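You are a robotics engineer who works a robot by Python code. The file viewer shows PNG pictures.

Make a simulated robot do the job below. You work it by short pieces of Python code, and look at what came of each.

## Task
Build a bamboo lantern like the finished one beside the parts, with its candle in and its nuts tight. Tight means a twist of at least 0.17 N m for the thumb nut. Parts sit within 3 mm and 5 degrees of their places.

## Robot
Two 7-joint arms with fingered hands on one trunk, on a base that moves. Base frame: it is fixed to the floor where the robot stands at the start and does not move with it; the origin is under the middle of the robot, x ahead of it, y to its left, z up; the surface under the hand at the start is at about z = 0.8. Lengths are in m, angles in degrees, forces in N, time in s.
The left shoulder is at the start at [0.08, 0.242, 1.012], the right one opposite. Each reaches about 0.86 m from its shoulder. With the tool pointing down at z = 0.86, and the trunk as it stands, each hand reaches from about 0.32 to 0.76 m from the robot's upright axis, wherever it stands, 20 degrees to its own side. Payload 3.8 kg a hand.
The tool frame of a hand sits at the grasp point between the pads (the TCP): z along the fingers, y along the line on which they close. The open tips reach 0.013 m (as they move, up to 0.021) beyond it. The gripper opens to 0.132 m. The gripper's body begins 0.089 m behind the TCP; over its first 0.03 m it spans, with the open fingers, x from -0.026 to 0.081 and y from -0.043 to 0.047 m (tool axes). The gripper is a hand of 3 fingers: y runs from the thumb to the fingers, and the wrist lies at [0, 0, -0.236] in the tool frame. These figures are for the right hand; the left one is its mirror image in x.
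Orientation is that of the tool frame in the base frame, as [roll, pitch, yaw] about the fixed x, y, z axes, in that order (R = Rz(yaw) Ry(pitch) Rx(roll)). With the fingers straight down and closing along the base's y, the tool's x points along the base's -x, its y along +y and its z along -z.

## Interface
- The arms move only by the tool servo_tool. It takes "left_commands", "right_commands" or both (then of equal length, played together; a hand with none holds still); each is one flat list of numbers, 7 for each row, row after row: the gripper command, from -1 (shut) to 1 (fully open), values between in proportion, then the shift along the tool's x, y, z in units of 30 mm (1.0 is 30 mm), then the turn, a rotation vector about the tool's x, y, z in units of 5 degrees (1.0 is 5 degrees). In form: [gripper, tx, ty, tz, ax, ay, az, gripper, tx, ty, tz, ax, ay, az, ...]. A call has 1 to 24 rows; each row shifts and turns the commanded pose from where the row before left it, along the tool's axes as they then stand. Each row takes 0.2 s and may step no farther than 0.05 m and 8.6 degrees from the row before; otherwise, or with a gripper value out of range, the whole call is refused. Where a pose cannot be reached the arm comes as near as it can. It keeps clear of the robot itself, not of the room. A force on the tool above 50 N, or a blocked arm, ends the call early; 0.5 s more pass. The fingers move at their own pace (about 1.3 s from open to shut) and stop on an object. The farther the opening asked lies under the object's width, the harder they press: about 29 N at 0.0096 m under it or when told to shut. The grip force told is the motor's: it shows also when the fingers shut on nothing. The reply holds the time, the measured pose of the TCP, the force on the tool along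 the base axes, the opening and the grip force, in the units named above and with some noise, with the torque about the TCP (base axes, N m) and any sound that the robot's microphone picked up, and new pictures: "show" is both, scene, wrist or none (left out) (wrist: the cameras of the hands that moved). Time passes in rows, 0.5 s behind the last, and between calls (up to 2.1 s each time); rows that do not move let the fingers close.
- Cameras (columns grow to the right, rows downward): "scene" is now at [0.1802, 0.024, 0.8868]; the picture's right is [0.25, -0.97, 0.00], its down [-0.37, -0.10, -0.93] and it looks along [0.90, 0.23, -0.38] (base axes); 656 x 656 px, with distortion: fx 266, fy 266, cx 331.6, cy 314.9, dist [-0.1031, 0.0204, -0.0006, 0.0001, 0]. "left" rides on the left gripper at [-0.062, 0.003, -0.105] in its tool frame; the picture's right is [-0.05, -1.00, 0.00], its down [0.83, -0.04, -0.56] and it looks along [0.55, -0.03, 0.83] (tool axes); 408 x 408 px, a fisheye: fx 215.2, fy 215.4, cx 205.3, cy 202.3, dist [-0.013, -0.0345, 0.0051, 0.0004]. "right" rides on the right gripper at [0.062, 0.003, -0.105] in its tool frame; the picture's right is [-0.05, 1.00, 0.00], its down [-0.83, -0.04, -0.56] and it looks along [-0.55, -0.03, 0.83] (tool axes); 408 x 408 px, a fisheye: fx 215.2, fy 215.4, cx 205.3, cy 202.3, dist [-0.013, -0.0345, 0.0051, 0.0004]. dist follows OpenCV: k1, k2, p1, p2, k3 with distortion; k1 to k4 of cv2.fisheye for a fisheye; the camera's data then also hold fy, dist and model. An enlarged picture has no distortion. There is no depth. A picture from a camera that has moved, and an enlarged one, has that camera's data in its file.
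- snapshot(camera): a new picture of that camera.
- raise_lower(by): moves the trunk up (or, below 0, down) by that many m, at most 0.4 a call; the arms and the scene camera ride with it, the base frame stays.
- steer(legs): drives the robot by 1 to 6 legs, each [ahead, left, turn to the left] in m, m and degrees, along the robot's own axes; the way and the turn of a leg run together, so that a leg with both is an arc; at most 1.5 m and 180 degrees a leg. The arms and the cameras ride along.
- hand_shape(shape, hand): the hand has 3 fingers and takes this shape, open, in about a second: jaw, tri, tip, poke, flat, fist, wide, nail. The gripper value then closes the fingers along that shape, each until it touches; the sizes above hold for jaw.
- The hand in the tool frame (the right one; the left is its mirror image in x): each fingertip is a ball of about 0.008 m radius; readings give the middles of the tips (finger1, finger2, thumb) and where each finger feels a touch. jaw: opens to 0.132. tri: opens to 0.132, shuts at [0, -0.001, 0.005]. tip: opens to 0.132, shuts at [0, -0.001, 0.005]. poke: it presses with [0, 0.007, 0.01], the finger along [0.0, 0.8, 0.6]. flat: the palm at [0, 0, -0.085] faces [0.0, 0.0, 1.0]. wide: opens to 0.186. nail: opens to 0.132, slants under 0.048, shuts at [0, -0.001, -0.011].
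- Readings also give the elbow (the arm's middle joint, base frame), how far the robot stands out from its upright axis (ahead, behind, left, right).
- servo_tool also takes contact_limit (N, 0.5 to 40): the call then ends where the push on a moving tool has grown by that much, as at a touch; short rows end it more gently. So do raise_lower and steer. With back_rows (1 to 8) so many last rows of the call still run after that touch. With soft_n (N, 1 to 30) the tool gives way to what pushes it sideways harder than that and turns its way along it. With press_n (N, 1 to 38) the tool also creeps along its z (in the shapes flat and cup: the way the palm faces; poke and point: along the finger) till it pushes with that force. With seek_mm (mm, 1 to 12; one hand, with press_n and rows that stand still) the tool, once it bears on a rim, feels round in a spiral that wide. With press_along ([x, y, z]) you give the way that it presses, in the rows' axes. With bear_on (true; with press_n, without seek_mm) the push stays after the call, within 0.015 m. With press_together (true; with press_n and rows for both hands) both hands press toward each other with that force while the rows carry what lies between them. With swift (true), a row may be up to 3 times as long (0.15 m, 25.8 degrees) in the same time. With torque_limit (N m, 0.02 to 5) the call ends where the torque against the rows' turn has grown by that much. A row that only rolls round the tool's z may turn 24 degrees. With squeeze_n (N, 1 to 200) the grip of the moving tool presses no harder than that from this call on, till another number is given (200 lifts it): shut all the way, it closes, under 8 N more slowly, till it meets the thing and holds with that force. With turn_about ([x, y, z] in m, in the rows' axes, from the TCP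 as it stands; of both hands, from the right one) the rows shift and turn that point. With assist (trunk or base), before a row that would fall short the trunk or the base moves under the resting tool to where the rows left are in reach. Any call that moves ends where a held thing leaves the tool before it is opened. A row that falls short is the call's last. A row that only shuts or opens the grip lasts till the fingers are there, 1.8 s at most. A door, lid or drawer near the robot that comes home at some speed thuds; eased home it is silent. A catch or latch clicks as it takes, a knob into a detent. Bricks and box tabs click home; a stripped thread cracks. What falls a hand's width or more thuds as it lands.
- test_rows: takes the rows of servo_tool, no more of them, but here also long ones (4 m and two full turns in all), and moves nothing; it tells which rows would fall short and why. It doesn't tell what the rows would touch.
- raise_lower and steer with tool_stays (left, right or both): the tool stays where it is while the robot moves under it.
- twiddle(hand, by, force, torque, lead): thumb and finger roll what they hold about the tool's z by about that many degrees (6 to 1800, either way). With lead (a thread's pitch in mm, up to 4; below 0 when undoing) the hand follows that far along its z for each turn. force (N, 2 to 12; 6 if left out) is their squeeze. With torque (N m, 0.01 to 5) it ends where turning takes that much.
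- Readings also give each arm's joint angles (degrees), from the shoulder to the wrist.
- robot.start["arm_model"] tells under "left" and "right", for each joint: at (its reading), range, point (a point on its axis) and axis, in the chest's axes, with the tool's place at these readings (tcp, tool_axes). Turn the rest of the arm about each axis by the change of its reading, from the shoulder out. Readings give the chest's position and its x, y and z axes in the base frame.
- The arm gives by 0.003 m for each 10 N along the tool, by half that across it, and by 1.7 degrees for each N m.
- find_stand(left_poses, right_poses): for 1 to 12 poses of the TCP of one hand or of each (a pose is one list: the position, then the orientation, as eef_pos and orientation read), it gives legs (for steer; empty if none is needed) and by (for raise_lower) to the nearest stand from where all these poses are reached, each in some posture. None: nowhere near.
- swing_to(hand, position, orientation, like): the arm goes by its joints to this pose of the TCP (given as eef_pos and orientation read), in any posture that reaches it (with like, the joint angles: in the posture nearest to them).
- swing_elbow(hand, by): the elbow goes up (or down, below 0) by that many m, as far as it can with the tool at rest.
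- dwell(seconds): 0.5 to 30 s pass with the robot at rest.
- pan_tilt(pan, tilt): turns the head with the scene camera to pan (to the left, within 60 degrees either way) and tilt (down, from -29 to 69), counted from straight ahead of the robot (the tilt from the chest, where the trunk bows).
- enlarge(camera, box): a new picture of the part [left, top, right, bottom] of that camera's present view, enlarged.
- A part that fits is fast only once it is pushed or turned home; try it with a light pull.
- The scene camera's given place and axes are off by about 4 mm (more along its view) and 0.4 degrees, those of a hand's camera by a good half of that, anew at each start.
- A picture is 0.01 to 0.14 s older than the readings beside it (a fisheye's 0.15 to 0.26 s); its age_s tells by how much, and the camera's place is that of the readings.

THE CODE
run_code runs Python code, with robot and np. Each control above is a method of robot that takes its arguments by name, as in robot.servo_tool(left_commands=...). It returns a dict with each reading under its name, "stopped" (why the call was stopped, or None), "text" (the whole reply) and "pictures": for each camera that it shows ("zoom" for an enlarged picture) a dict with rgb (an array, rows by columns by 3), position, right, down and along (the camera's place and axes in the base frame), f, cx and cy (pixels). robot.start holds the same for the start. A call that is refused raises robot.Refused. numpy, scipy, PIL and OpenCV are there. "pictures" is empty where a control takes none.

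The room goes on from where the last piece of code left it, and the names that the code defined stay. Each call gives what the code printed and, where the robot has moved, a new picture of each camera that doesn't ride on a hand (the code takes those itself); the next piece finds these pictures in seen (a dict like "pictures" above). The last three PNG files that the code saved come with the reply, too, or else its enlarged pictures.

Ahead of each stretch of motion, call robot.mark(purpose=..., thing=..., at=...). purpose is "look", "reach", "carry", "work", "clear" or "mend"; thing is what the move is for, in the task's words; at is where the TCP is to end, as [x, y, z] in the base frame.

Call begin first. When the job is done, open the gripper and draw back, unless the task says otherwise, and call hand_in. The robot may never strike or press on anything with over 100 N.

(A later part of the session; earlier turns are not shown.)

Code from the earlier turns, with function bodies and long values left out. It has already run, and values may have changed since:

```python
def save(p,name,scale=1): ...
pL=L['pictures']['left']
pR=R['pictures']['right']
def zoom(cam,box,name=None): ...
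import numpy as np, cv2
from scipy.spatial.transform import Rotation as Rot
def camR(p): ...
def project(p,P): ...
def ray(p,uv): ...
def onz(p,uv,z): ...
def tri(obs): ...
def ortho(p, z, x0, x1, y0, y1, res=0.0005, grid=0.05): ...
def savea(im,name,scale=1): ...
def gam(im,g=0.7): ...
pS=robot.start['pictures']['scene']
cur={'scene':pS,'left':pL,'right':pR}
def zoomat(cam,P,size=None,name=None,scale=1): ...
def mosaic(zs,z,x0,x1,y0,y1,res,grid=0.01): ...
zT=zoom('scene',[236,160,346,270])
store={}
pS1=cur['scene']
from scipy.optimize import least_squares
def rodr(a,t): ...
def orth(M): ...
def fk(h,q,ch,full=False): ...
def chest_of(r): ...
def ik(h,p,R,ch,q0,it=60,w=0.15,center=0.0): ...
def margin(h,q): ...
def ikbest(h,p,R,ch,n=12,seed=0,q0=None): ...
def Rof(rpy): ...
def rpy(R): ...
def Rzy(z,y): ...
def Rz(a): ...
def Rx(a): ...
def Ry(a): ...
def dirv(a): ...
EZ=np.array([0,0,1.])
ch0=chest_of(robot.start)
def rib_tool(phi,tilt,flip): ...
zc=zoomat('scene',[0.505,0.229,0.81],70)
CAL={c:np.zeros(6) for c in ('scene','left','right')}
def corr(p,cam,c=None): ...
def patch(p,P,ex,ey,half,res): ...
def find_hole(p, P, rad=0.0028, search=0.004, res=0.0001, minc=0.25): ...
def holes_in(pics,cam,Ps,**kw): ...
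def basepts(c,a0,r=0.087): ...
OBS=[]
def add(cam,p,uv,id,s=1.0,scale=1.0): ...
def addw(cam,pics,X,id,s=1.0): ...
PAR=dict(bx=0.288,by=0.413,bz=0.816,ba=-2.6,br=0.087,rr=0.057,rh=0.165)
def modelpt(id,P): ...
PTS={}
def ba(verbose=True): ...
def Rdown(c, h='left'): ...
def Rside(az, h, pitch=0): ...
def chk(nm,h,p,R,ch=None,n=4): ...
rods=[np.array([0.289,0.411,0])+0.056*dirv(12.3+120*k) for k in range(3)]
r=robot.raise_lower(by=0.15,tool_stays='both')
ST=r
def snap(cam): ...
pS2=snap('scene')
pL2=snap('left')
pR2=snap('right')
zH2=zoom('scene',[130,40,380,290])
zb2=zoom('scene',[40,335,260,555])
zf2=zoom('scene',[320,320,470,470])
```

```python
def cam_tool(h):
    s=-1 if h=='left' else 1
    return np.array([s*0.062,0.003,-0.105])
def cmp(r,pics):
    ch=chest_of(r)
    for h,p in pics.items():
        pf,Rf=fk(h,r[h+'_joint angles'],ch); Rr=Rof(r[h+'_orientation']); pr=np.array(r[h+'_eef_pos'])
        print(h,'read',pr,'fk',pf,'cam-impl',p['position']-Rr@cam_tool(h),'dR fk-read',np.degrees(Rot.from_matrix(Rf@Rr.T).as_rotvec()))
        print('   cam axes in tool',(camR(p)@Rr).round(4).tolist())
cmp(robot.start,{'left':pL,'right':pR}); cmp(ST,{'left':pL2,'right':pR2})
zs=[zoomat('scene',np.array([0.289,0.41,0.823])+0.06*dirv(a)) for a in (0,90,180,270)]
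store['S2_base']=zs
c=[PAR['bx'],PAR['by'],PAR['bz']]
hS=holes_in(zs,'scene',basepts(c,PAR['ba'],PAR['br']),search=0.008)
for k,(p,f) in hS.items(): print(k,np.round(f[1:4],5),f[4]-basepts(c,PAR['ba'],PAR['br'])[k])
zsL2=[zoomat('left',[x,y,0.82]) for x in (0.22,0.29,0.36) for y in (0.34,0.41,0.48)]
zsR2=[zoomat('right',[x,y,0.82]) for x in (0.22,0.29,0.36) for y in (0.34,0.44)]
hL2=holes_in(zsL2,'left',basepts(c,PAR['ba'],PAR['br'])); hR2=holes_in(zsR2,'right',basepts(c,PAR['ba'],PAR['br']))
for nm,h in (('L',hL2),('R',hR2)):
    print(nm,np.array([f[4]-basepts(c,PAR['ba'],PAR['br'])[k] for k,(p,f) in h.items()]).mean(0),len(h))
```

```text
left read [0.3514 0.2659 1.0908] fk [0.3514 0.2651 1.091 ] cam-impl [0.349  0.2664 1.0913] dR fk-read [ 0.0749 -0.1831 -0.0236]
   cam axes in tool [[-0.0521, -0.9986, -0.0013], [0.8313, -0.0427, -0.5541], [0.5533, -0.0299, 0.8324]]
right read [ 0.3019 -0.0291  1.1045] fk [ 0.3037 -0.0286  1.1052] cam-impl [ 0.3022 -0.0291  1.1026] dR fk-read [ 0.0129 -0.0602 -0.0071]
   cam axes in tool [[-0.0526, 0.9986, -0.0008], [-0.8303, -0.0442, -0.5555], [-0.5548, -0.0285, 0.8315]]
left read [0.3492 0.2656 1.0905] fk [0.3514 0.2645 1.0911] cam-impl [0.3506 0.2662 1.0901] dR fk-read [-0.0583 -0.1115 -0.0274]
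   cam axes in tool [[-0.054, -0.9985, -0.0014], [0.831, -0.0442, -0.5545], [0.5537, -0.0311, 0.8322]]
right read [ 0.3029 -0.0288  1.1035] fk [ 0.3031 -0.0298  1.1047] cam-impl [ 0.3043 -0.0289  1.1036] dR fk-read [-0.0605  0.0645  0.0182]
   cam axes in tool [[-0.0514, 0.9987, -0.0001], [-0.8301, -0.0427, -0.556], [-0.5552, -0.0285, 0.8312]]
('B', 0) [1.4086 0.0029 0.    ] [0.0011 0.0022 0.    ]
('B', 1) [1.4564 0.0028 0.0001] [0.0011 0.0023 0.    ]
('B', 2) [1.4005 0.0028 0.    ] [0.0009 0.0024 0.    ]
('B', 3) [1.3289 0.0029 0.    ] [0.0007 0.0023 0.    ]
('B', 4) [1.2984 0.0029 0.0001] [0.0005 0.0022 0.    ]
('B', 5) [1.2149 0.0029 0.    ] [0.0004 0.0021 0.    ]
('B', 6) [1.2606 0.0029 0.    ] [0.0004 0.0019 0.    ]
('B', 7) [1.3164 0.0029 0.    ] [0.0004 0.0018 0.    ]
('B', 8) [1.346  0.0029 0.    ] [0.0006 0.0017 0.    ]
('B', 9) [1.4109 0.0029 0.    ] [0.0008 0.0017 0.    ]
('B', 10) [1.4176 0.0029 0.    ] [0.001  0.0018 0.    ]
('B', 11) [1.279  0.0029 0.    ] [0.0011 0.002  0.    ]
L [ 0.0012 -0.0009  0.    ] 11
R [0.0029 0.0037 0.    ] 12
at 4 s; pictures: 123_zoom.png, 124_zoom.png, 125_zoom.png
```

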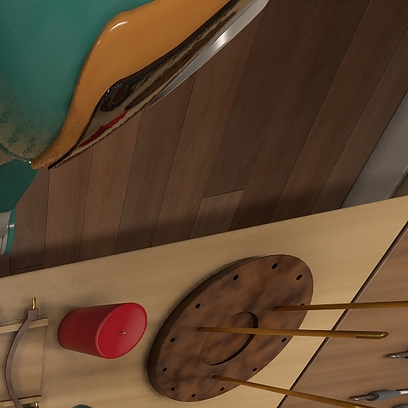

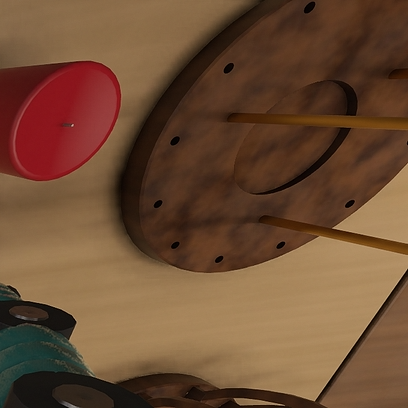

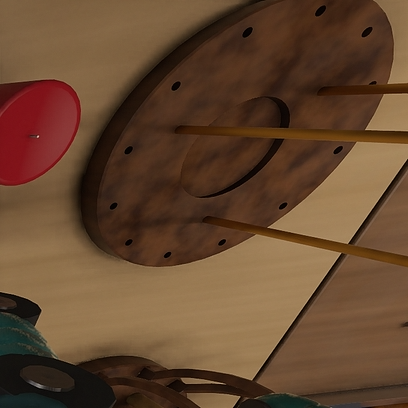

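```python
bacode = r'''
NOM={'left':(np.array([-0.062,0.003,-0.105]),orth(np.array([[-0.0527,-0.9986,-0.001],[0.8306,-0.0435,-0.555],[0.5543,-0.0295,0.832]]).T)),
     'right':(np.array([0.062,0.003,-0.105]),orth(np.array([[-0.0527,0.9986,-0.001],[-0.8306,-0.0435,-0.555],[-0.5543,-0.0295,0.832]]).T))}
def rv(v): return Rot.from_rotvec(v).as_matrix()
def lg(R): return Rot.from_matrix(R).as_rotvec()
def tool_est(r,h,pic=None):
    pf,Rf=fk(h,r[h+'_joint angles'],chest_of(r)); Rr=Rof(r[h+'_orientation']); pr=np.array(r[h+'_eef_pos'])
    ps=[pf,pr]; Rs=[Rf,Rr]
    if pic is not None:
        Rt=camR(pic).T@NOM[h][1].T; Rs.append(Rt); ps.append(np.array(pic['position'])-orth(sum(Rs))@NOM[h][0])
    return np.mean(ps,0),orth(sum(Rs))
class View:
    def __init__(s,name,cam,pic,r=None):
        s.name=name; s.cam=cam; s.pic=pic; s.d=np.zeros(6); s.obs=[]; s.zs=[]; s.r=r; s.use=True
        if cam=='scene': s.p0=np.array(pic['position'],float); s.R0=camR(pic).T
        else: s.p0,s.R0=tool_est(r,cam,pic)
        VIEWS[name]=s
    def tool(s,d=None):
        d=s.d if d is None else d
        return s.p0+d[:3],rv(d[3:])@s.R0
    def pose(s,d=None,c=None):
        c=CAL[s.cam] if c is None else c
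        p,R=s.tool(d)
        if s.cam!='scene': p=p+R@NOM[s.cam][0]; R=R@NOM[s.cam][1]
        return p+R@c[:3],R@rv(c[3:])
    def fix(s,pic=None):
        q=dict(s.pic if pic is None else pic); p,R=s.pose(); q['position']=p; q['right'],q['down'],q['along']=R.T; return q
    def infix(s,pic=None):
        # camera in the tool frame
        q=dict(s.pic if pic is None else pic); c=CAL[s.cam]; p,R=NOM[s.cam]
        q['position']=p+R@c[:3]; q['right'],q['down'],q['along']=(R@rv(c[3:])).T; return q
    def add(s,pic,uv,id,sig=1.0,scale=1.0):
        uv=(np.array(uv,float)+0.5)/scale-0.5
        d=camR(pic)@ray(pic,uv); s.obs=[o for o in s.obs if o[0]!=id]; s.obs.append((id,d,max(sig*d[2]**1.5/pic['f'],0.00025)))
    def zoom(s,P,size=None):
        W=s.pic['rgb'].shape[0]
        if size is None: size=110 if s.cam=='scene' else 68
        u,v=project(s.fix(),np.array(P,float))
        l=int(round(np.clip(u-size/2,0,W-size))); t=int(round(np.clip(v-size/2,0,W-size)))
        z=zoom(s.cam,[l,t,l+size,t+size]); s.zs.append(z); return z
    def holes(s,ids,pics=None,rad=0.0028,search=0.004,sig=0.6,maxrms=0.00022,verbose=False):
        pics=s.zs if pics is None else pics; n=0
        for id in ids:
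            P=getpt(id); best=None
            for p in pics:
                if p.get('model'): continue
                q=s.fix(p); uv=project(q,P); W=p['rgb'].shape[0]
                if not(np.all(np.isfinite(uv)) and uv.min()>5 and uv.max()<W-5): continue
                f=find_hole(q,P,rad=rad,search=search,minc=0.6)
                if f is not None and f[3]<maxrms and abs(f[2]-rad)<0.0004:
                    if best is None or p['f']>best[0]['f']: best=(p,f)
            if best:
                s.add(best[0],best[1][0],id,sig); n+=1
                if verbose: print(id,np.round(best[1][1:4],5),(best[1][4]-P)*1000)
        return n
def getpt(id,P=None,pts=None):
    P=PAR if P is None else P; pts=PTS if pts is None else pts
    if isinstance(id,str): return pts[id]
    g=id[2] if len(id)>2 else ''
    if id[0] in('B','RT','RB'):
        c=np.array([P['bx'+g],P['by'+g],P['bz']]); a=P['ba'+g]
        if id[0]=='B': return c+P['br']*dirv(a+30*id[1])
        return c+P['rr']*dirv(a+15+120*id[1])+(P['rh'] if id[0]=='RT' else 0)*EZ
    if id[0] in('G','GR'):
        c=np.array([P['gx'+g],P['gy'+g],P['gz'+g]]); a=P['ga'+g]
        if id[0]=='G': return c+P['gr']*dirv(a+30*id[1])
        return c+P['rr']*dirv(a+15+120*id[1])
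SIGM={'scene':np.array([.003,.003,.005]+[np.radians(.35)]*3),'left':np.array([.0016,.0016,.0026]+[np.radians(.2)]*3),'right':np.array([.0016,.0016,.0026]+[np.radians(.2)]*3)}
SIGV={'scene':np.array([.001]*3+[np.radians(.06)]*3),'left':np.array([.0007]*3+[np.radians(.06)]*3),'right':np.array([.0007]*3+[np.radians(.06)]*3)}
TOOLOBS=[] # (cam, ray, point in tool frame, sigma)
def _rs(p,R,X,D,S):
    Y=(X-p)@R; Y=Y/np.linalg.norm(Y,axis=1,keepdims=True)
    e1=np.cross(D,[0,1.,0]); e1/=np.linalg.norm(e1,axis=1,keepdims=True); e2=np.cross(D,e1)
    return np.stack([(Y*e1).sum(1),(Y*e2).sum(1)],1)/S[:,None]
def ba2(verbose=True,only=None,fixpar=()):
    vs=[v for v in VIEWS.values() if v.obs and v.use]
    free=sorted({o[0] for v in vs for o in v.obs if isinstance(o[0],str)})
    for f in free:
        if f not in PTS:
            A=np.eye(3)*1e-9; b=np.zeros(3)
            for v in vs:
                for o in v.obs:
                    if o[0]==f:
                        p,R=v.pose(); d=R@o[1]; M=np.eye(3)-np.outer(d,d); A+=M; b+=M@p
            PTS[f]=np.linalg.solve(A,b)
    keys=[k for k in PAR if k not in fixpar]; cams=['scene','left','right']
    x0=np.r_[np.concatenate([CAL[c] for c in cams]),[PAR[k] for k in keys],np.concatenate([PTS[f] for f in free]),np.concatenate([v.d for v in vs])]
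    n1=18+len(keys); n2=n1+3*len(free)
    ids=list({o[0] for v in vs for o in v.obs}); ix={k:i for i,k in enumerate(ids)}
    VI=[np.array([ix[o[0]] for o in v.obs]) for v in vs]; VD=[np.array([o[1] for o in v.obs]) for v in vs]; VS=[np.array([o[2] for o in v.obs]) for v in vs]
    def un(x):
        P=dict(PAR); P.update(zip(keys,x[18:n1]))
        return {c:x[6*i:6*i+6] for i,c in enumerate(cams)},P,dict(zip(free,x[n1:n2].reshape(-1,3))),x[n2:].reshape(-1,6)
    def res(x):
        cal,P,pts,ds=un(x); X=np.array([getpt(i,P,pts) for i in ids]); r=[]
        for v,d,I,D,S in zip(vs,ds,VI,VD,VS):
            p,R=v.pose(d,cal[v.cam]); r.append(_rs(p,R,X[I],D,S).ravel()); r.append(d/SIGV[v.cam])
        for cam,D,Xt,s in TOOLOBS:
            p,R=NOM[cam]; c=cal[cam]; r.append(_rs(p+R@c[:3],R@rv(c[3:]),Xt[None],D[None],np.array([s])).ravel())
        r+= [cal[c]/SIGM[c] for c in cams]; r.append((x[18:n2]-x0[18:n2])/np.r_[[5 if k[:2] in('ba','ga') else 0.05 for k in keys],[0.05]*(n2-n1)])
        return np.concatenate(r)
    m=len(res(x0)); owner=np.full(m,-1); i=0
    for j,I in enumerate(VI): owner[i:i+2*len(I)+6]=j; i+=2*len(I)+6
    x=x0.copy()
    for it in range(6):
        r0=res(x); J=np.zeros((m,len(x)))
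        for k in range(n2):
            xx=x.copy(); xx[k]+=1e-6; J[:,k]=(res(xx)-r0)/1e-6
        for k in range(6):
            xx=x.copy(); xx[n2+k::6]+=1e-6; dd=(res(xx)-r0)/1e-6; rows=np.where(owner>=0)[0]; J[rows,n2+6*owner[rows]+k]=dd[rows]
        w=1/np.sqrt(np.maximum(1,np.abs(r0)/2.5)); H=(J*w[:,None]).T@(J*w[:,None]); dx=-np.linalg.solve(H,(J*w[:,None]).T@(r0*w)); x=x+dx
        if np.abs(dx).max()<2e-5: break
    cal,P,pts,ds=un(x); CAL.update(cal); PAR.update({k:float(v) for k,v in P.items()}); PTS.update(pts)
    for v,d in zip(vs,ds): v.d=d
    sd=np.sqrt(np.diag(np.linalg.inv(H)))
    if verbose:
        for i,c in enumerate(cams): print(c,(cal[c][:3]*1000).round(2),np.degrees(cal[c][3:]).round(2),'sd',(sd[6*i:6*i+3]*1000).round(2),np.degrees(sd[6*i+3:6*i+6]).round(2))
        print({k:round(v,4) for k,v in PAR.items()})
        if verbose>1:
            for i,f in enumerate(free): print(f,pts[f],(sd[n1+3*i:n1+3*i+3]*1000).round(1))
        r0=res(x)
        for j,v in list(enumerate(vs))[-(8 if verbose==1 else 99):]:
            rr=r0[owner==j][:-6].reshape(-1,2); print(v.name,len(rr),'rms %.2f'%np.sqrt((rr**2).mean()),(v.d[:3]*1000).round(1),np.degrees(v.d[3:]).round(2),[(o[0],e.round(1).tolist()) for o,e in zip(v.obs,rr) if np.abs(e).max()>3])
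'''
open('bacode.py','w').write(bacode); VIEWS={}; exec(bacode)
vS0=View('S0','scene',pS); vS1=View('S1','scene',pS1); vS2=View('S2','scene',pS2)
vL0=View('L0','left',pL,robot.start); vR0=View('R0','right',pR,robot.start); vL2=View('L2','left',pL2,ST); vR2=View('R2','right',pR2,ST)
for cam,p,uv,id,s in OBS:
    v={'left':vL0,'right':vR0}.get(cam) or (vS0 if abs(p['position'][2]-0.8868)<1e-3 else vS1)
    v.add(p,uv,id,s)
for v,h in ((vS2,hS),(vL2,hL2),(vR2,hR2)):
    for k,(p,f) in h.items():
        if not(v is vR2 and k[1]==4): v.add(p,f[0],k,0.6)
for k,uv in {1:(284,96),2:(488,144),0:(652,43)}.items(): vS2.add(zb2,uv,('RT',k),1.5,1.5)
for k,uv in {'N0':(290,475),'N1':(435,493),'N2':(547,536),'T0':(346,84),'T1':(458,97),'T2':(578,111)}.items(): vS2.add(zf2,uv,k,0.8,1.5)
for k,uv in {'T0':(326,167),'T1':(495,166),'T2':(668,163)}.items(): vS0.add(zT,uv,k,1.5,1.5)
PAR.update(gx=0.716,gy=0.0578,gz=0.812,ga=9.2,gr=0.072)
GI=[('G',k) for k in range(12)]; GRI=[('GR',k) for k in range(3)]; BI=[('B',k) for k in range(12)]
CAL['right']=np.zeros(6)
print(vR0.holes(GI,store['R0_far'][:1]),vR0.holes(GRI,store['R0_far'][:1],rad=0.0033))
PTS.pop('N0',None)
ba2(2)
```

```text
12 3
scene [  3.02  -0.3  -11.12] [-0.21 -0.08 -0.31] sd [1.29 1.62 1.39] [0.06 0.13 0.06]
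left [-0.48 -0.12  0.08] [-0.14 -0.16  0.1 ] sd [1.31 1.31 1.58] [0.09 0.1  0.12]
right [1.19 0.15 0.11] [ 0.09 -0.13 -0.23] sd [1.22 1.28 1.53] [0.09 0.1  0.12]
{'bx': 0.2896, 'by': 0.4103, 'bz': 0.8231, 'ba': -2.7717, 'br': 0.0859, 'rr': 0.056, 'rh': 0.1654, 'gx': 0.7169, 'gy': 0.0585, 'gz': 0.8124, 'ga': 9.5139, 'gr': 0.072}
N0 [0.6539 0.2782 0.8202] [2.6 1.8 2. ]
N1 [0.67   0.232  0.8204] [2.6 1.7 2. ]
N2 [0.6641 0.1916 0.8202] [2.6 1.6 2. ]
P0 [0.2209 0.1027 0.8175] [1.3 1.2 2. ]
P1 [0.2275 0.0413 0.8173] [1.3 1.2 2.1]
Q0 [0.3743 0.133  0.8171] [1.4 1.2 2. ]
Q1 [0.3808 0.0714 0.8174] [1.4 1.2 2. ]
T0 [0.6984 0.2831 0.949 ] [3.1 2.  1.7]
T1 [0.7043 0.2439 0.9489] [3.1 1.8 1.7]
T2 [0.7093 0.204  0.9491] [3.1 1.7 1.7]
S0 10 rms 0.35 [0.4 0.1 0. ] [0.02 0.   0.03] []
S1 13 rms 0.42 [-0.4 -0.2  0.1] [-0.01 -0.01 -0.02] []
S2 21 rms 0.27 [-0.2 -0.6 -0.1] [-0.01  0.   -0.  ] []
L0 17 rms 0.40 [-0.2 -0.4  0.2] [-0.01  0.    0.01] []
R0 34 rms 0.23 [0.4 0.3 0.5] [ 0.01 -0.03  0.  ] []
L2 11 rms 0.27 [ 0.2  0.5 -0.2] [ 0.02  0.01 -0.02] []
R2 11 rms 0.27 [-0.4 -0.  -0.5] [-0.03  0.04  0.01] []
at 4 s; pictures: none, as the robot has not moved
```

```python
def draw(pic,polys,scale=1.5,g=0.7,col=(0,255,255)):
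    im=cv2.resize(gam(pic['rgb'],g),None,fx=scale,fy=scale,interpolation=cv2.INTER_CUBIC)
    for P in polys:
        c=col
        if isinstance(P,tuple): P,c=P
        uv=(project(pic,np.atleast_2d(P))+0.5)*scale-0.5
        if not np.all(np.isfinite(uv)) or np.abs(uv).max()>2e4: continue
        if len(uv)==1: cv2.drawMarker(im,tuple(int(round(a)) for a in uv[0]),c,cv2.MARKER_CROSS,9,1)
        else: cv2.polylines(im,[np.round(uv*16).astype(np.int32)],False,c,1,cv2.LINE_AA,4)
    return im
def circ(c,r,n=EZ,k=48):
    n=np.array(n,float); n/=np.linalg.norm(n); a=np.cross(n,[1,0,0.01]) if abs(n[0])<0.9 else np.cross(n,[0,1,0]); a/=np.linalg.norm(a); b=np.cross(n,a)
    t=np.linspace(0,2*np.pi,k+1); return np.asarray(c)+r*(np.outer(np.cos(t),a)+np.outer(np.sin(t),b))
def ball(pic,c,r): return circ(c,r,np.asarray(c)-pic['position'])
def box(lo,hi,p=np.zeros(3),R=np.eye(3)):
    out=[]; V=lambda i,j,k:p+R@np.array([(lo,hi)[i][0],(lo,hi)[j][1],(lo,hi)[k][2]])
    for k in (0,1): out.append(np.array([V(0,0,k),V(1,0,k),V(1,1,k),V(0,1,k),V(0,0,k)]))
    for i in (0,1):
        for j in (0,1): out.append(np.array([V(i,j,0),V(i,j,1)]))
    return out
pt,Rt=vL2.tool(); q=vS2.fix(zH2)
polys=[ball(q,pt+Rt@np.array(t),0.008) for t in ST['left_fingertips']]+[pt+Rt@NOM['left'][0]]
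savea(draw(q,polys),'a.png')
# rays of module corners in the tool frame, cut with planes y=const
for nm,uv in dict(lens=(353,461),bl=(305,455),bn=(338,436),br=(395,460),tl=(296,305),tn=(326,287),tr=(387,320),brk=(452,382)).items():
    d=Rt.T@ray(q,np.array(uv)/1.5); o=Rt.T@(q['position']-pt)
    print(nm,[ (o+d*(y-o[1])/d[1]).round(4).tolist() for y in (-0.01,0,0.01)])
zl1=vL2.zoom(pt+Rt@np.array([0,0.074,0.0]),90); zl2=vL2.zoom(pt+Rt@np.array([0,-0.075,0.0]),90)
ims=[]
for z in (zl1,zl2):
    q=vL2.infix(z); ims.append(draw(q,[ball(q,np.array(t),0.008) for t in ST['left_fingertips']]))
savea(np.hstack(ims),'b.png')
```

```text
lens [[0.0407, -0.01, -0.0995], [0.0345, 0.0, -0.1042], [0.0284, 0.01, -0.1089]]
bl [[0.0518, -0.01, -0.0965], [0.0462, 0.0, -0.1011], [0.0405, 0.01, -0.1057]]
bn [[0.0439, -0.01, -0.1034], [0.0378, 0.0, -0.1083], [0.0318, 0.01, -0.1132]]
br [[0.03, -0.01, -0.1036], [0.0234, -0.0, -0.1085], [0.0167, 0.01, -0.1134]]
tl [[0.0512, -0.01, -0.1257], [0.0455, 0.0, -0.1317], [0.0398, 0.01, -0.1376]]
tn [[0.0441, -0.01, -0.1326], [0.0381, 0.0, -0.1389], [0.0321, 0.01, -0.1451]]
tr [[0.0298, -0.01, -0.133], [0.0231, 0.0, -0.1393], [0.0164, 0.01, -0.1456]]
brk [[0.013, -0.01, -0.1274], [0.0055, 0.0, -0.1334], [-0.002, 0.01, -0.1394]]
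at 4 s; pictures: a.png, b.png
```

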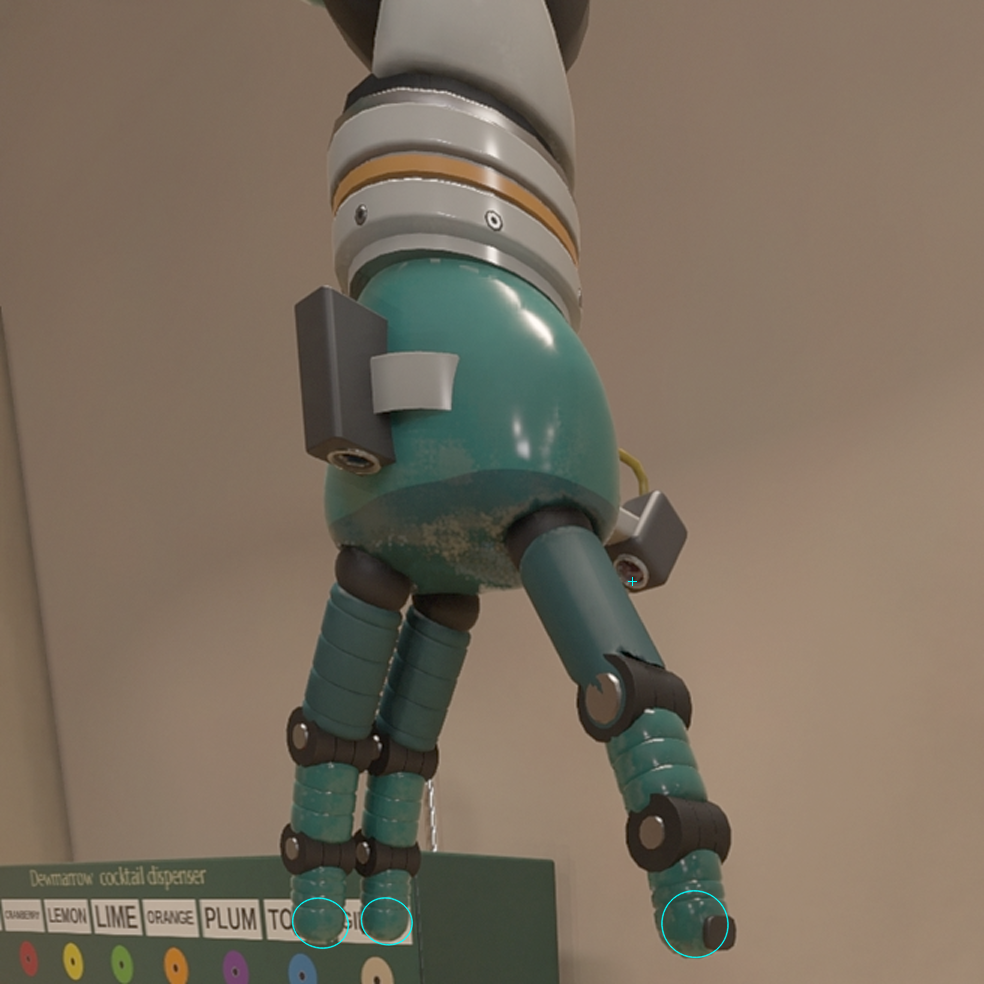

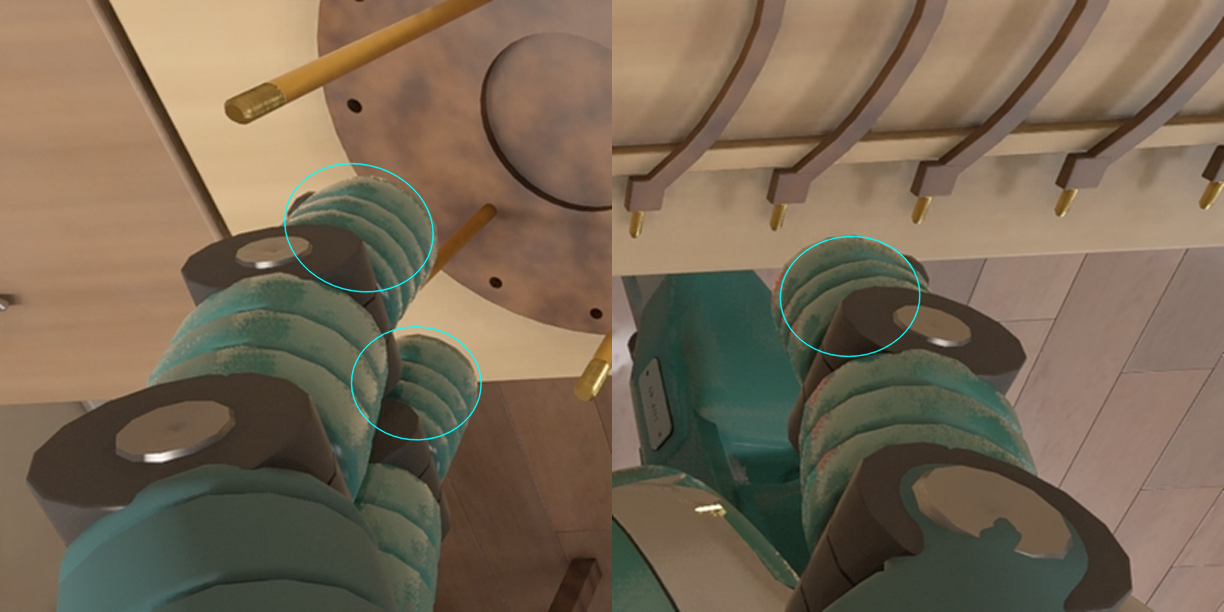

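```python
def fitcirc(items,x0,fixz=False,fixr=False):
    # items: list of (corrected pic, list of pixels)
    x0=np.array(x0,float)
    def res(x):
        x=x.copy()
        if fixz: x[2]=x0[2]
        if fixr: x[3]=x0[3]
        out=[]
        for q,uv in items:
            C=project(q,circ(x[:3],x[3],k=720)); uv=np.array(uv,float)
            for u in uv:
                i=np.argmin(np.linalg.norm(C[:-1]-u,axis=1)); t=C[i+1]-C[i-1 if i else -2]; t/=np.linalg.norm(t)
                out.append(t[0]*(u-C[i])[1]-t[1]*(u-C[i])[0])
        return np.array(out)
    f=least_squares(res,x0,x_scale=0.001,diff_step=1e-4,loss='soft_l1'); x=f.x
    if fixz: x[2]=x0[2]
    if fixr: x[3]=x0[3]
    return x,np.sqrt(np.mean(f.fun**2))
def sc(pts,s): return (np.array(pts,float)+0.5)/s-0.5
qa=vS2.fix(zf2); qb=vL0.fix(store['L0_misc'][0]); qc=vS1.fix(zc)
cup,e=fitcirc([(qa,sc([(60,760),(336,772),(200,673),(190,853),(100,697),(300,705)],1.5)),(qb,sc([(377,277),(236,485),(492,440),(345,645)],2)),(qc,sc([(128,345),(738,357),(430,281),(440,415)],1.4))],[0.505,0.229,0.822,0.034])
print(cup,e)
cupin,e=fitcirc([(qb,sc([(377,298),(251,470),(479,440)],2)),(qc,sc([(159,343),(706,355)],1.4))],cup*[1,1,1,0.9],fixz=True); print(cupin,e)
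cupb,e=fitcirc([(qa,sc([(195,925),(90,885),(300,893)],1.5)),(qc,sc([(440,594),(200,560),(680,566)],1.4))],[cup[0],cup[1],0.803,cup[3]],fixr=True); print(cupb,e)
zk2=vS2.zoom([0.265,0.18,0.89],120); zkR=vR2.zoom([0.265,0.18,0.88]); zkL=vL2.zoom([0.265,0.18,0.88])
savea(np.hstack([cv2.resize(gam(z['rgb']),(600,600)) for z in (zk2,zkR,zkL)]),'a.png')
savea(np.hstack([draw(qa,[circ(cup[:3],cup[3]),circ(cupb[:3],cup[3])],1.0),cv2.resize(draw(qb,[circ(cup[:3],cup[3])],1.6),(656,656))]),'b.png')
q=vS2.fix(zb2); c=np.array([PAR['bx'],PAR['by'],PAR['bz']])
savea(draw(q,[circ(c,0.036),circ(c-0.005*EZ,0.036),circ(c,0.096),circ(c-0.02*EZ,0.098)]),'c.png')
```

```text
[0.5051 0.2289 0.8213 0.0349] 0.7080639319839973
[0.5051 0.2289 0.8213 0.0313] 0.5222167325679012
[0.5063 0.2301 0.8011 0.0349] 0.6075861382880829
at 4 s; pictures: a.png, b.png, c.png
```

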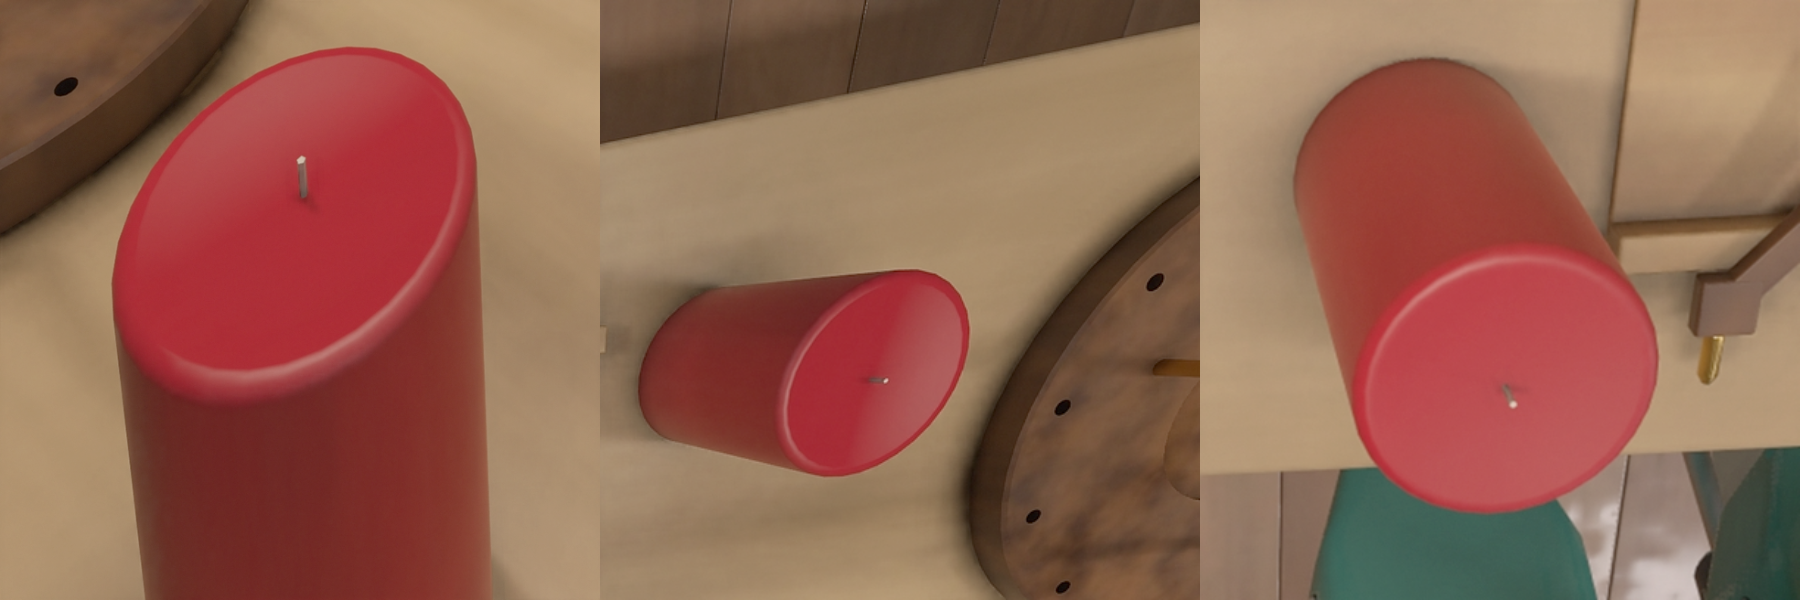

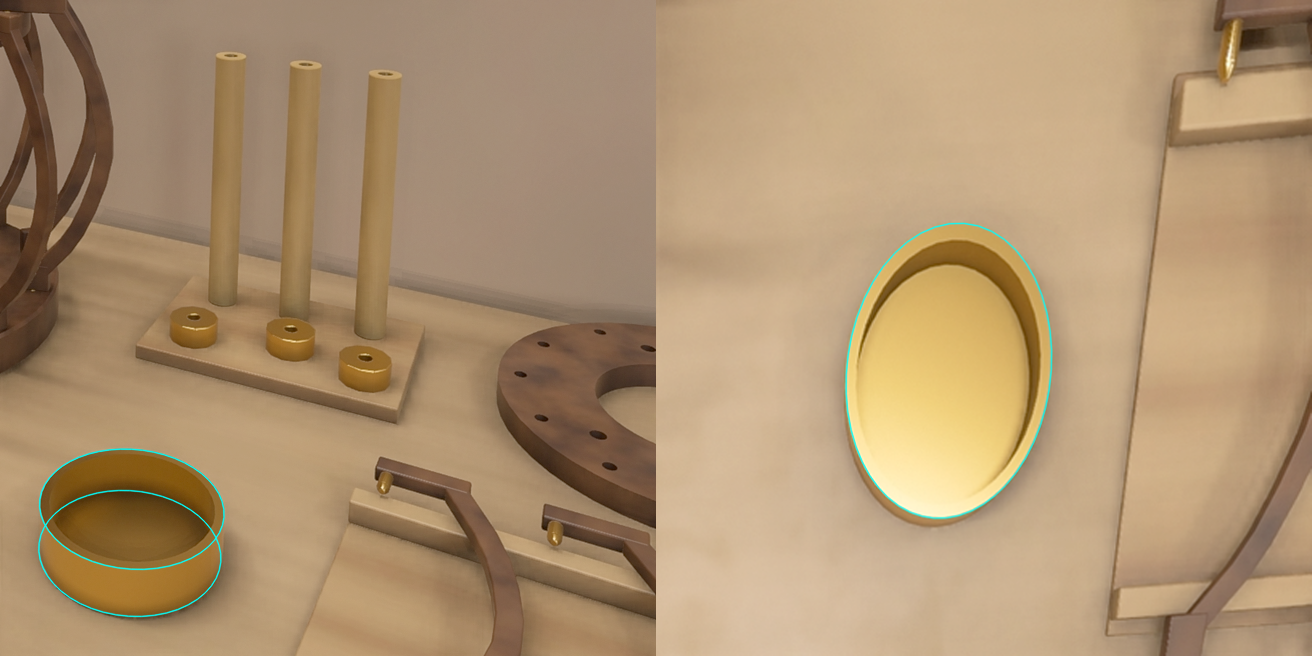

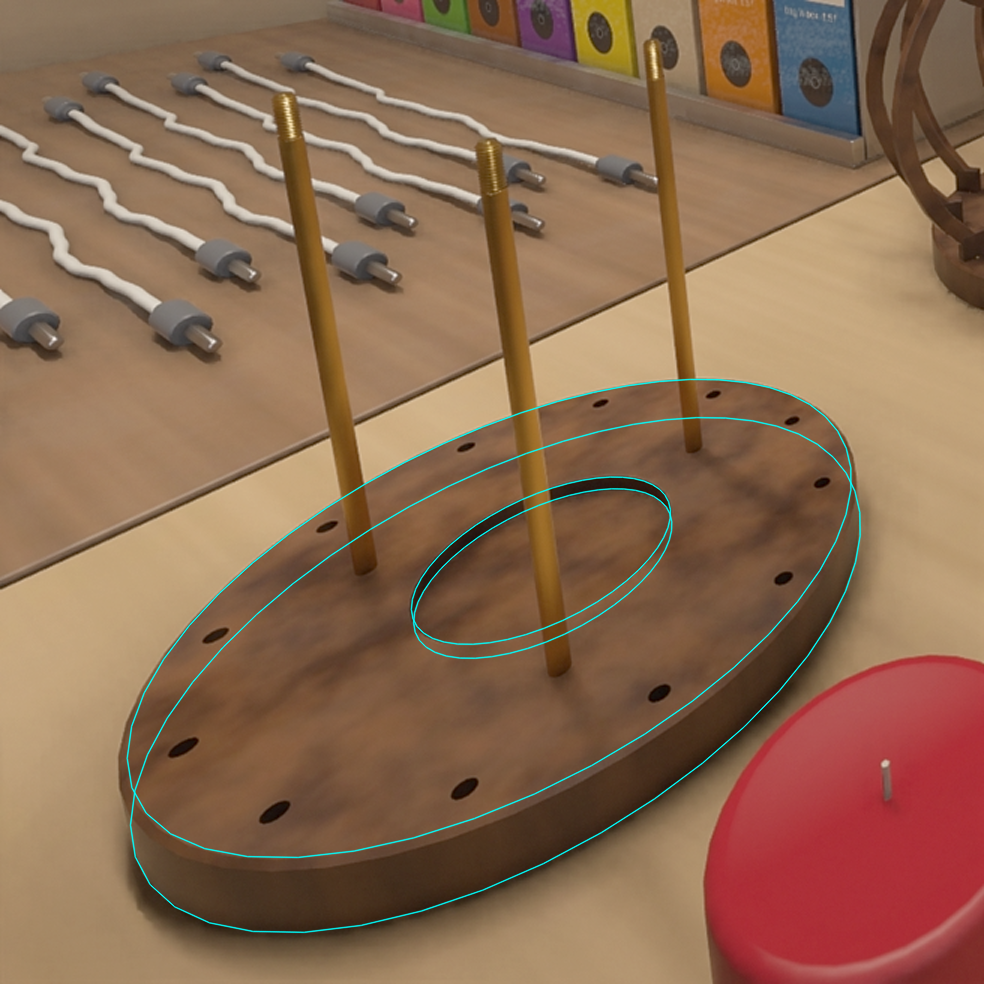

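```python
mot = r'''
def gcmd(w): return float(np.clip(2*w/0.132-1,-1,1))
def slerp(Ra,Rb,t): return rv(t*lg(Rb@Ra.T))@Ra
def dense(wps,blend=0.04):
    # wps: list of (p,R,g,speed); rounded corners
    P=[]
    def mix(a,b,t): return (a[0]+(b[0]-a[0])*t,slerp(a[1],b[1],t),a[2]+(b[2]-a[2])*t,b[3])
    L=[max(np.linalg.norm(b[0]-a[0]),1e-6) for a,b in zip(wps[:-1],wps[1:])]
    n=len(L); cut=[(0,0)]*(n+1)
    for i in range(1,n):
        bl=wps[i][4] if len(wps[i])>4 else blend
        d=min(bl,L[i-1]*0.5,L[i]*0.5); cut[i]=(d/L[i-1],d/L[i])
    for i in range(n):
        a,b=wps[i],wps[i+1]
        for t in np.linspace(cut[i][1],1-cut[i+1][0],25): P.append(mix(a,b,t))
        if i<n-1 and cut[i+1][0]>0:
            A=mix(a,b,1-cut[i+1][0]); B=mix(b,wps[i+2],cut[i+1][1]); Bm=(b[0],b[1],b[2],b[3])
            for t in np.linspace(0,1,16)[1:-1]:
                m=mix(mix(A,Bm,t),mix(Bm,B,t),t); P.append(m[:3]+(b[3]+(wps[i+2][3]-b[3])*t,))
    return P
def timed(P,N=None,vr=8.0,ease=True):
    ds=np.array([max(np.linalg.norm(b[0]-a[0])/b[3],np.degrees(np.linalg.norm(lg(b[1]@a[1].T)))/vr,1e-9) for a,b in zip(P[:-1],P[1:])])
    s=np.r_[0,np.cumsum(ds)]; S=s[-1]
    ra=min(2.0,S) if ease else 0.0
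    T=S+ra; n=max(int(np.ceil(T-1e-6)),1)
    if N is not None: n=max(n,N)
    t=np.arange(1,n+1)/n*T
    if ra>0: u=np.where(t<ra,t*t/(2*ra),np.where(t>T-ra,S-(T-t)**2/(2*ra),t-ra/2))
    else: u=t
    out=[]
    for x in u:
        i=min(np.searchsorted(s,x,side='right')-1,len(ds)-1); f=min((x-s[i])/ds[i],1); a,b=P[i],P[i+1]
        out.append((a[0]+(b[0]-a[0])*f,slerp(a[1],b[1],f),a[2]+(b[2]-a[2])*f))
    return out
def rows_of(p,R,poses):
    rows=[]
    for q,Q,g in poses:
        rows.append([float(np.clip(g,-1,1))]+list(R.T@(q-p)/0.03)+list(np.degrees(lg(R.T@Q))/5)); p,R=q,Q
    return rows
def W(p,R=None,w=None,v=0.04,blend=None): return dict(p=np.array(p,float),R=R,w=w,v=v,blend=blend)
def plan(h,wl,N=None,ease=True,start=None,vr=8.0):
    p,R=POSE[h] if start is None else start; g=GRIP[h]; wps=[(p,R,g,0.04)]
    for w in wl:
        R=R if w['R'] is None else w['R']; g=g if w['w'] is None else gcmd(w['w'])
        wps.append((w['p'],R,g,w['v'])+(() if w['blend'] is None else (w['blend'],)))
    return timed(dense(wps),N,vr,ease)
def flat(rows): return [float(x) for r in rows for x in r]
def test(left=None,right=None,full=False):
    kw={}; n=max(len(x) for x in (left,right) if x)
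    for h,ps in (('left',left),('right',right)):
        if ps:
            ps=ps+[ps[-1]]*(n-len(ps))
            if n>24: ps=[ps[i] for i in np.round(np.linspace(0,n-1,24)).astype(int)]
            kw[h+'_commands']=flat(rows_of(*POSE[h],ps))
    t=robot.test_rows(**kw)['text']
    print('rows',n,'|','\n'.join(l for l in t.split('\n') if full or 'fingertips' not in l))
    return 'fall short' not in t
def brief(r,hs=('left','right')):
    print('t',r['clock'],'stopped:',r['stopped'])
    for h in hs:
        print(' ',h,np.round(POSE[h][0],4),np.round(rpy(POSE[h][1]),1),'F',r[h+'_ft_force'],'T',r[h+'_torque'],'w',r[h+'_gripper_width'],'f',r[h+'_finger_force'],'q',r[h+'_joint angles'])
    known=('clock','left_eef','left_ori','left_ft','left_tor','left_gr','left_finger_','left_fingertips','left_sh','left_jo','left_el','right_eef','right_ori','right_ft','right_tor','right_gr','right_finger_','right_fingertips','right_sh','right_jo','right_el','trunk','robot x','stands','chest','head')
    for l in r['text'].split('\n'):
        if not l.startswith(known): print('  >',l)
def absorb(r,expect={}):
    global ST
    ST=r; LOG.append(r)
    for h in ('left','right'):
        p,R=tool_est(r,h); e=expect.get(h,POSE[h])
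        if e is not None and np.linalg.norm(e[0]-p)<0.0035 and np.degrees(np.linalg.norm(lg(e[1]@R.T)))<0.8:
            k=0.35 if h in expect else 0.1
            POSE[h]=(e[0]+k*(p-e[0]),slerp(e[1],R,0.7 if h in expect else 0.2))
        else: POSE[h]=(p,R)
def run(left=None,right=None,quiet=False,**kw):
    n=max(len(x) for x in (left,right) if x); rows={}; ex={}
    for h,ps in (('left',left),('right',right)):
        if ps:
            ps=ps+[ps[-1]]*(n-len(ps)); rows[h]=rows_of(*POSE[h],ps); ex[h]=ps[-1][:2]
    nc=int(np.ceil(n/24)); b=np.round(np.linspace(0,n,nc+1)).astype(int)
    for i in range(nc):
        r=robot.servo_tool(**{h+'_commands':flat(x[b[i]:b[i+1]]) for h,x in rows.items()},**kw)
        for h,x in rows.items(): GRIP[h]=x[b[i+1]-1][0]
        if r['stopped']:
            ex={h:None for h in ex}; break
    absorb(r,ex)
    if not quiet: brief(r,tuple(rows))
    return r
def hold(h,w=None,n=1):
    g=GRIP[h] if w is None else gcmd(w)
    return [(POSE[h][0],POSE[h][1],g)]*n
def look(cam,name):
    r=robot.snapshot(camera=cam); cur[cam]=r['pictures'][cam]
    return View(name,cam,cur[cam],ST)
'''
open('mot.py','w').write(mot); exec(mot)
LOG=[]; POSE={'left':vL2.tool(),'right':vR2.tool()}; GRIP={'left':1.0,'right':1.0}
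wick,e=tri([(vS2.fix(zk2),sc((304,197),600/656)),(vR2.fix(zkR),sc((271,380),600/408)),(vL2.fix(zkL),sc((306,387),600/408))]); print(wick,e)
cand,e=fitcirc([(vS2.fix(zk2),sc([(350,47),(476,160),(113,290),(220,110)],600/656)),(vR2.fix(zkR),sc([(369,335),(310,269),(235,476)],600/408)),(vL2.fix(zkL),sc([(458,360),(310,513)],600/408))],[wick[0],wick[1],wick[2]-0.002,0.03],fixz=True); print(cand,e)
CUP=np.array([0.5053,0.2291,0.8213])
Rc=Rdown(-38)
pl=plan('left',[W([0.49,0.232,0.97],Rc,0.1),W([CUP[0],CUP[1],0.875],Rc,0.096)])
if test(left=pl):
    robot.mark(purpose='reach',thing='candle cup',at=[CUP[0],CUP[1],0.819])
    r=run(left=pl)
```

```text
[0.2646 0.1805 0.9092] [0.00031129624141470775, 0.0002694167950521576, 0.00013087626585447161]
[0.2647 0.1804 0.9072 0.0288] 3.3755712702607807
rows 10 | left hand would fall short: row 5, 6, 7, 8, 9 (row 5: joint 1, 2 at its end (1 is at the shoulder); short by 0.011 m and 2.0 degrees; another posture of the arm reaches the last pose; with assist the robot looks for a place from which the rows are in reach)
at 4 s; pictures: scene
```

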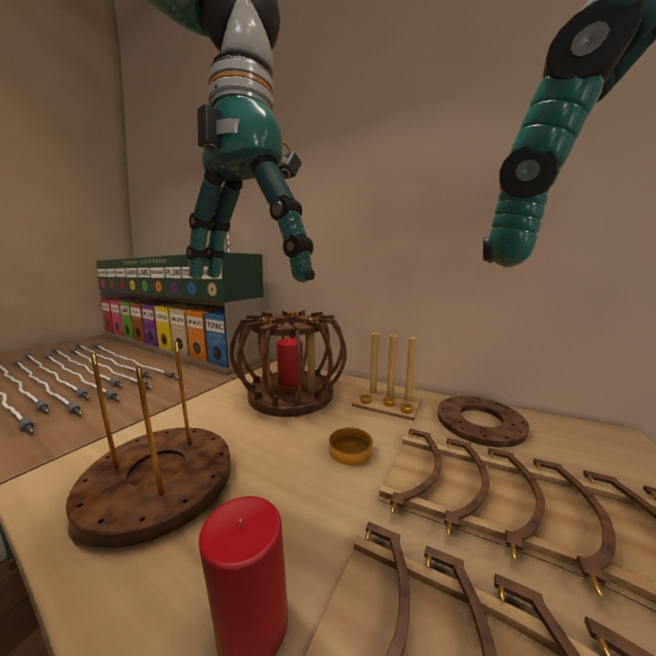

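```python
chU=chest_of(ST); q0=np.array(ST['left_joint angles'])
tgt=np.array([0.50,0.229,0.94])
for qs in ([90,80,-90,90,-70,80,-80],[60,100,-60,90,-60,70,-80],[30,110,-20,90,-60,70,-80]):
    q,e,a=ik('left',tgt,Rc,chU,qs,center=0.0); print(q.round(0),e,a)
    for t in np.linspace(0,1,7):
        p,R,pts,_=fk('left',q0+(q-q0)*t,chU,True); print('   ',p.round(3),R[:,2].round(2),pts[3].round(2))
for nm,p in (('cup',[0.505,0.229,0.82]),('over',[0.29,0.41,1.03]),('in',[0.29,0.41,0.84]),('candle',[0.265,0.18,0.89]),('candle',[0.265,0.18,1.0])):
    print(nm,ik('left',np.array(p),Rc,chU,[90,80,-90,90,-70,80,-80],center=0.3))
```

```text
[ 96.  63. -89.  94. -81.  77. -79.] 6.958082802670241e-06 0.0032477657885100594
    [0.351 0.264 1.091] [-0. -0. -1.] [0.11 0.41 1.43]
    [0.376 0.357 1.117] [ 0.16 -0.09 -0.98] [0.06 0.48 1.39]
    [0.389 0.409 1.092] [ 0.22 -0.2  -0.95] [0.05 0.53 1.33]
    [0.414 0.404 1.037] [ 0.19 -0.31 -0.93] [0.08 0.55 1.26]
    [0.445 0.35  0.983] [ 0.1  -0.35 -0.93] [0.14 0.54 1.22]
    [0.473 0.28  0.948] [-0.   -0.25 -0.97] [0.22 0.5  1.21]
    [0.5   0.229 0.94 ] [ 0. -0. -1.] [0.29 0.43 1.24]
[ 80.  60. -64.  94. -92.  91. -78.] 1.3661516369652253e-05 0.004838575098871944
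    [0.351 0.264 1.091] [-0. -0. -1.] [0.11 0.41 1.43]
    [0.374 0.355 1.117] [ 0.14 -0.06 -0.99] [0.06 0.48 1.39]
    [0.385 0.412 1.096] [ 0.2  -0.14 -0.97] [0.05 0.53 1.32]
    [0.406 0.42  1.045] [ 0.17 -0.22 -0.96] [0.08 0.55 1.25]
    [0.438 0.379 0.99 ] [ 0.09 -0.26 -0.96] [0.14 0.54 1.2 ]
    [0.471 0.307 0.952] [ 0.01 -0.19 -0.98] [0.21 0.51 1.17]
    [0.5   0.229 0.94 ] [ 0. -0. -1.] [0.29 0.44 1.17]
[  69.   54.  -45.   93. -102.  102.  -79.] 1.7596934475656607e-05 0.0051246200244071385
    [0.351 0.264 1.091] [-0. -0. -1.] [0.11 0.41 1.43]
    [0.372 0.355 1.117] [ 0.13 -0.04 -0.99] [0.07 0.48 1.39]
    [0.383 0.416 1.098] [ 0.18 -0.11 -0.98] [0.05 0.53 1.32]
    [0.402 0.431 1.047] [ 0.16 -0.17 -0.97] [0.08 0.55 1.24]
    [0.434 0.396 0.99 ] [ 0.09 -0.2  -0.97] [0.14 0.54 1.17]
    [0.47  0.322 0.951] [ 0.01 -0.15 -0.99] [0.21 0.5  1.13]
    [0.5   0.229 0.94 ] [ 0. -0. -1.] [0.29 0.43 1.12]
cup (array([ 82.7839,  56.0543, -87.6591,  87.2735, -91.0858,  68.5294, -79.0934]), np.float64(3.5890687447286345e-08), np.float64(5.2943344351638713e-05))
over (array([ 78.1084, 117.5723, -66.1368, 129.2602, -70.6169,  81.242 , -96.6555]), np.float64(2.1014299653636664e-07), np.float64(0.00018846049425886267))
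in (array([ 54.7567, 103.0059, -75.4675, 127.3278, -97.8294,  56.8141, -86.3373]), np.float64(6.224436867948995e-07), np.float64(0.0007209242899928356))
candle (array([ 135.3135,   48.3144, -144.845 ,  143.    , -103.1282,   29.498 ,  -20.6636]), np.float64(0.00020786589983182898), np.float64(0.12459080717108888))
candle (array([ 63.734 ,  56.752 , -32.1471, 143.    , -80.985 , 114.    , -32.5907]), np.float64(0.0017364992908700662), np.float64(1.0227920055948532))
at 4 s; pictures: none, as the robot has not moved
```

```python
savea(gam(pL2['rgb']),'a.png',2.2)
savea(gam(pR2['rgb']),'b.png',2.2)
tgt=np.array([0.49,0.229,1.03])
q,e,a=ik('left',tgt,Rc,chU,[90,80,-90,90,-70,80,-80]); print(q.round(0),e,a); qsw=q
for t in np.linspace(0,1,7):
    p,R,pts,_=fk('left',q0+(q-q0)*t,chU,True); print('   ',p.round(3),R[:,2].round(2),pts[3].round(2))
print(robot.find_stand(left_poses=[[0.70,0.283,0.93,180,0,180],[0.709,0.204,0.93,180,0,180],[0.716,0.058,0.815,180,0,180],[0.277,0.356,1.12,180,0,180],[0.25,0.45,1.12,180,0,180]])['text'])
print(robot.find_stand(left_poses=[[0.2646,0.1805,0.89]+list(rpy(Rc))])['text'])
```

```text
[104.  67. -85.  95. -75.  86. -79.] 1.837817817034119e-05 0.005390200386707551
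    [0.351 0.264 1.091] [-0. -0. -1.] [0.11 0.41 1.43]
    [0.371 0.35  1.127] [ 0.15 -0.09 -0.98] [0.06 0.47 1.4 ]
    [0.382 0.398 1.116] [ 0.22 -0.21 -0.95] [0.04 0.52 1.33]
    [0.405 0.392 1.077] [ 0.19 -0.32 -0.93] [0.07 0.55 1.27]
    [0.437 0.343 1.041] [ 0.09 -0.36 -0.93] [0.14 0.54 1.24]
    [0.465 0.278 1.023] [-0.   -0.26 -0.97] [0.21 0.5  1.24]
    [0.49  0.229 1.03 ] [ 0. -0. -1.] [0.27 0.44 1.28]
legs: [[0.0, 0.075, 0.0], [0.0, 0.0, -60.0]]
by: -0.1
legs: []
by: 0.0
at 4 s; pictures: scene, a.png, b.png
```

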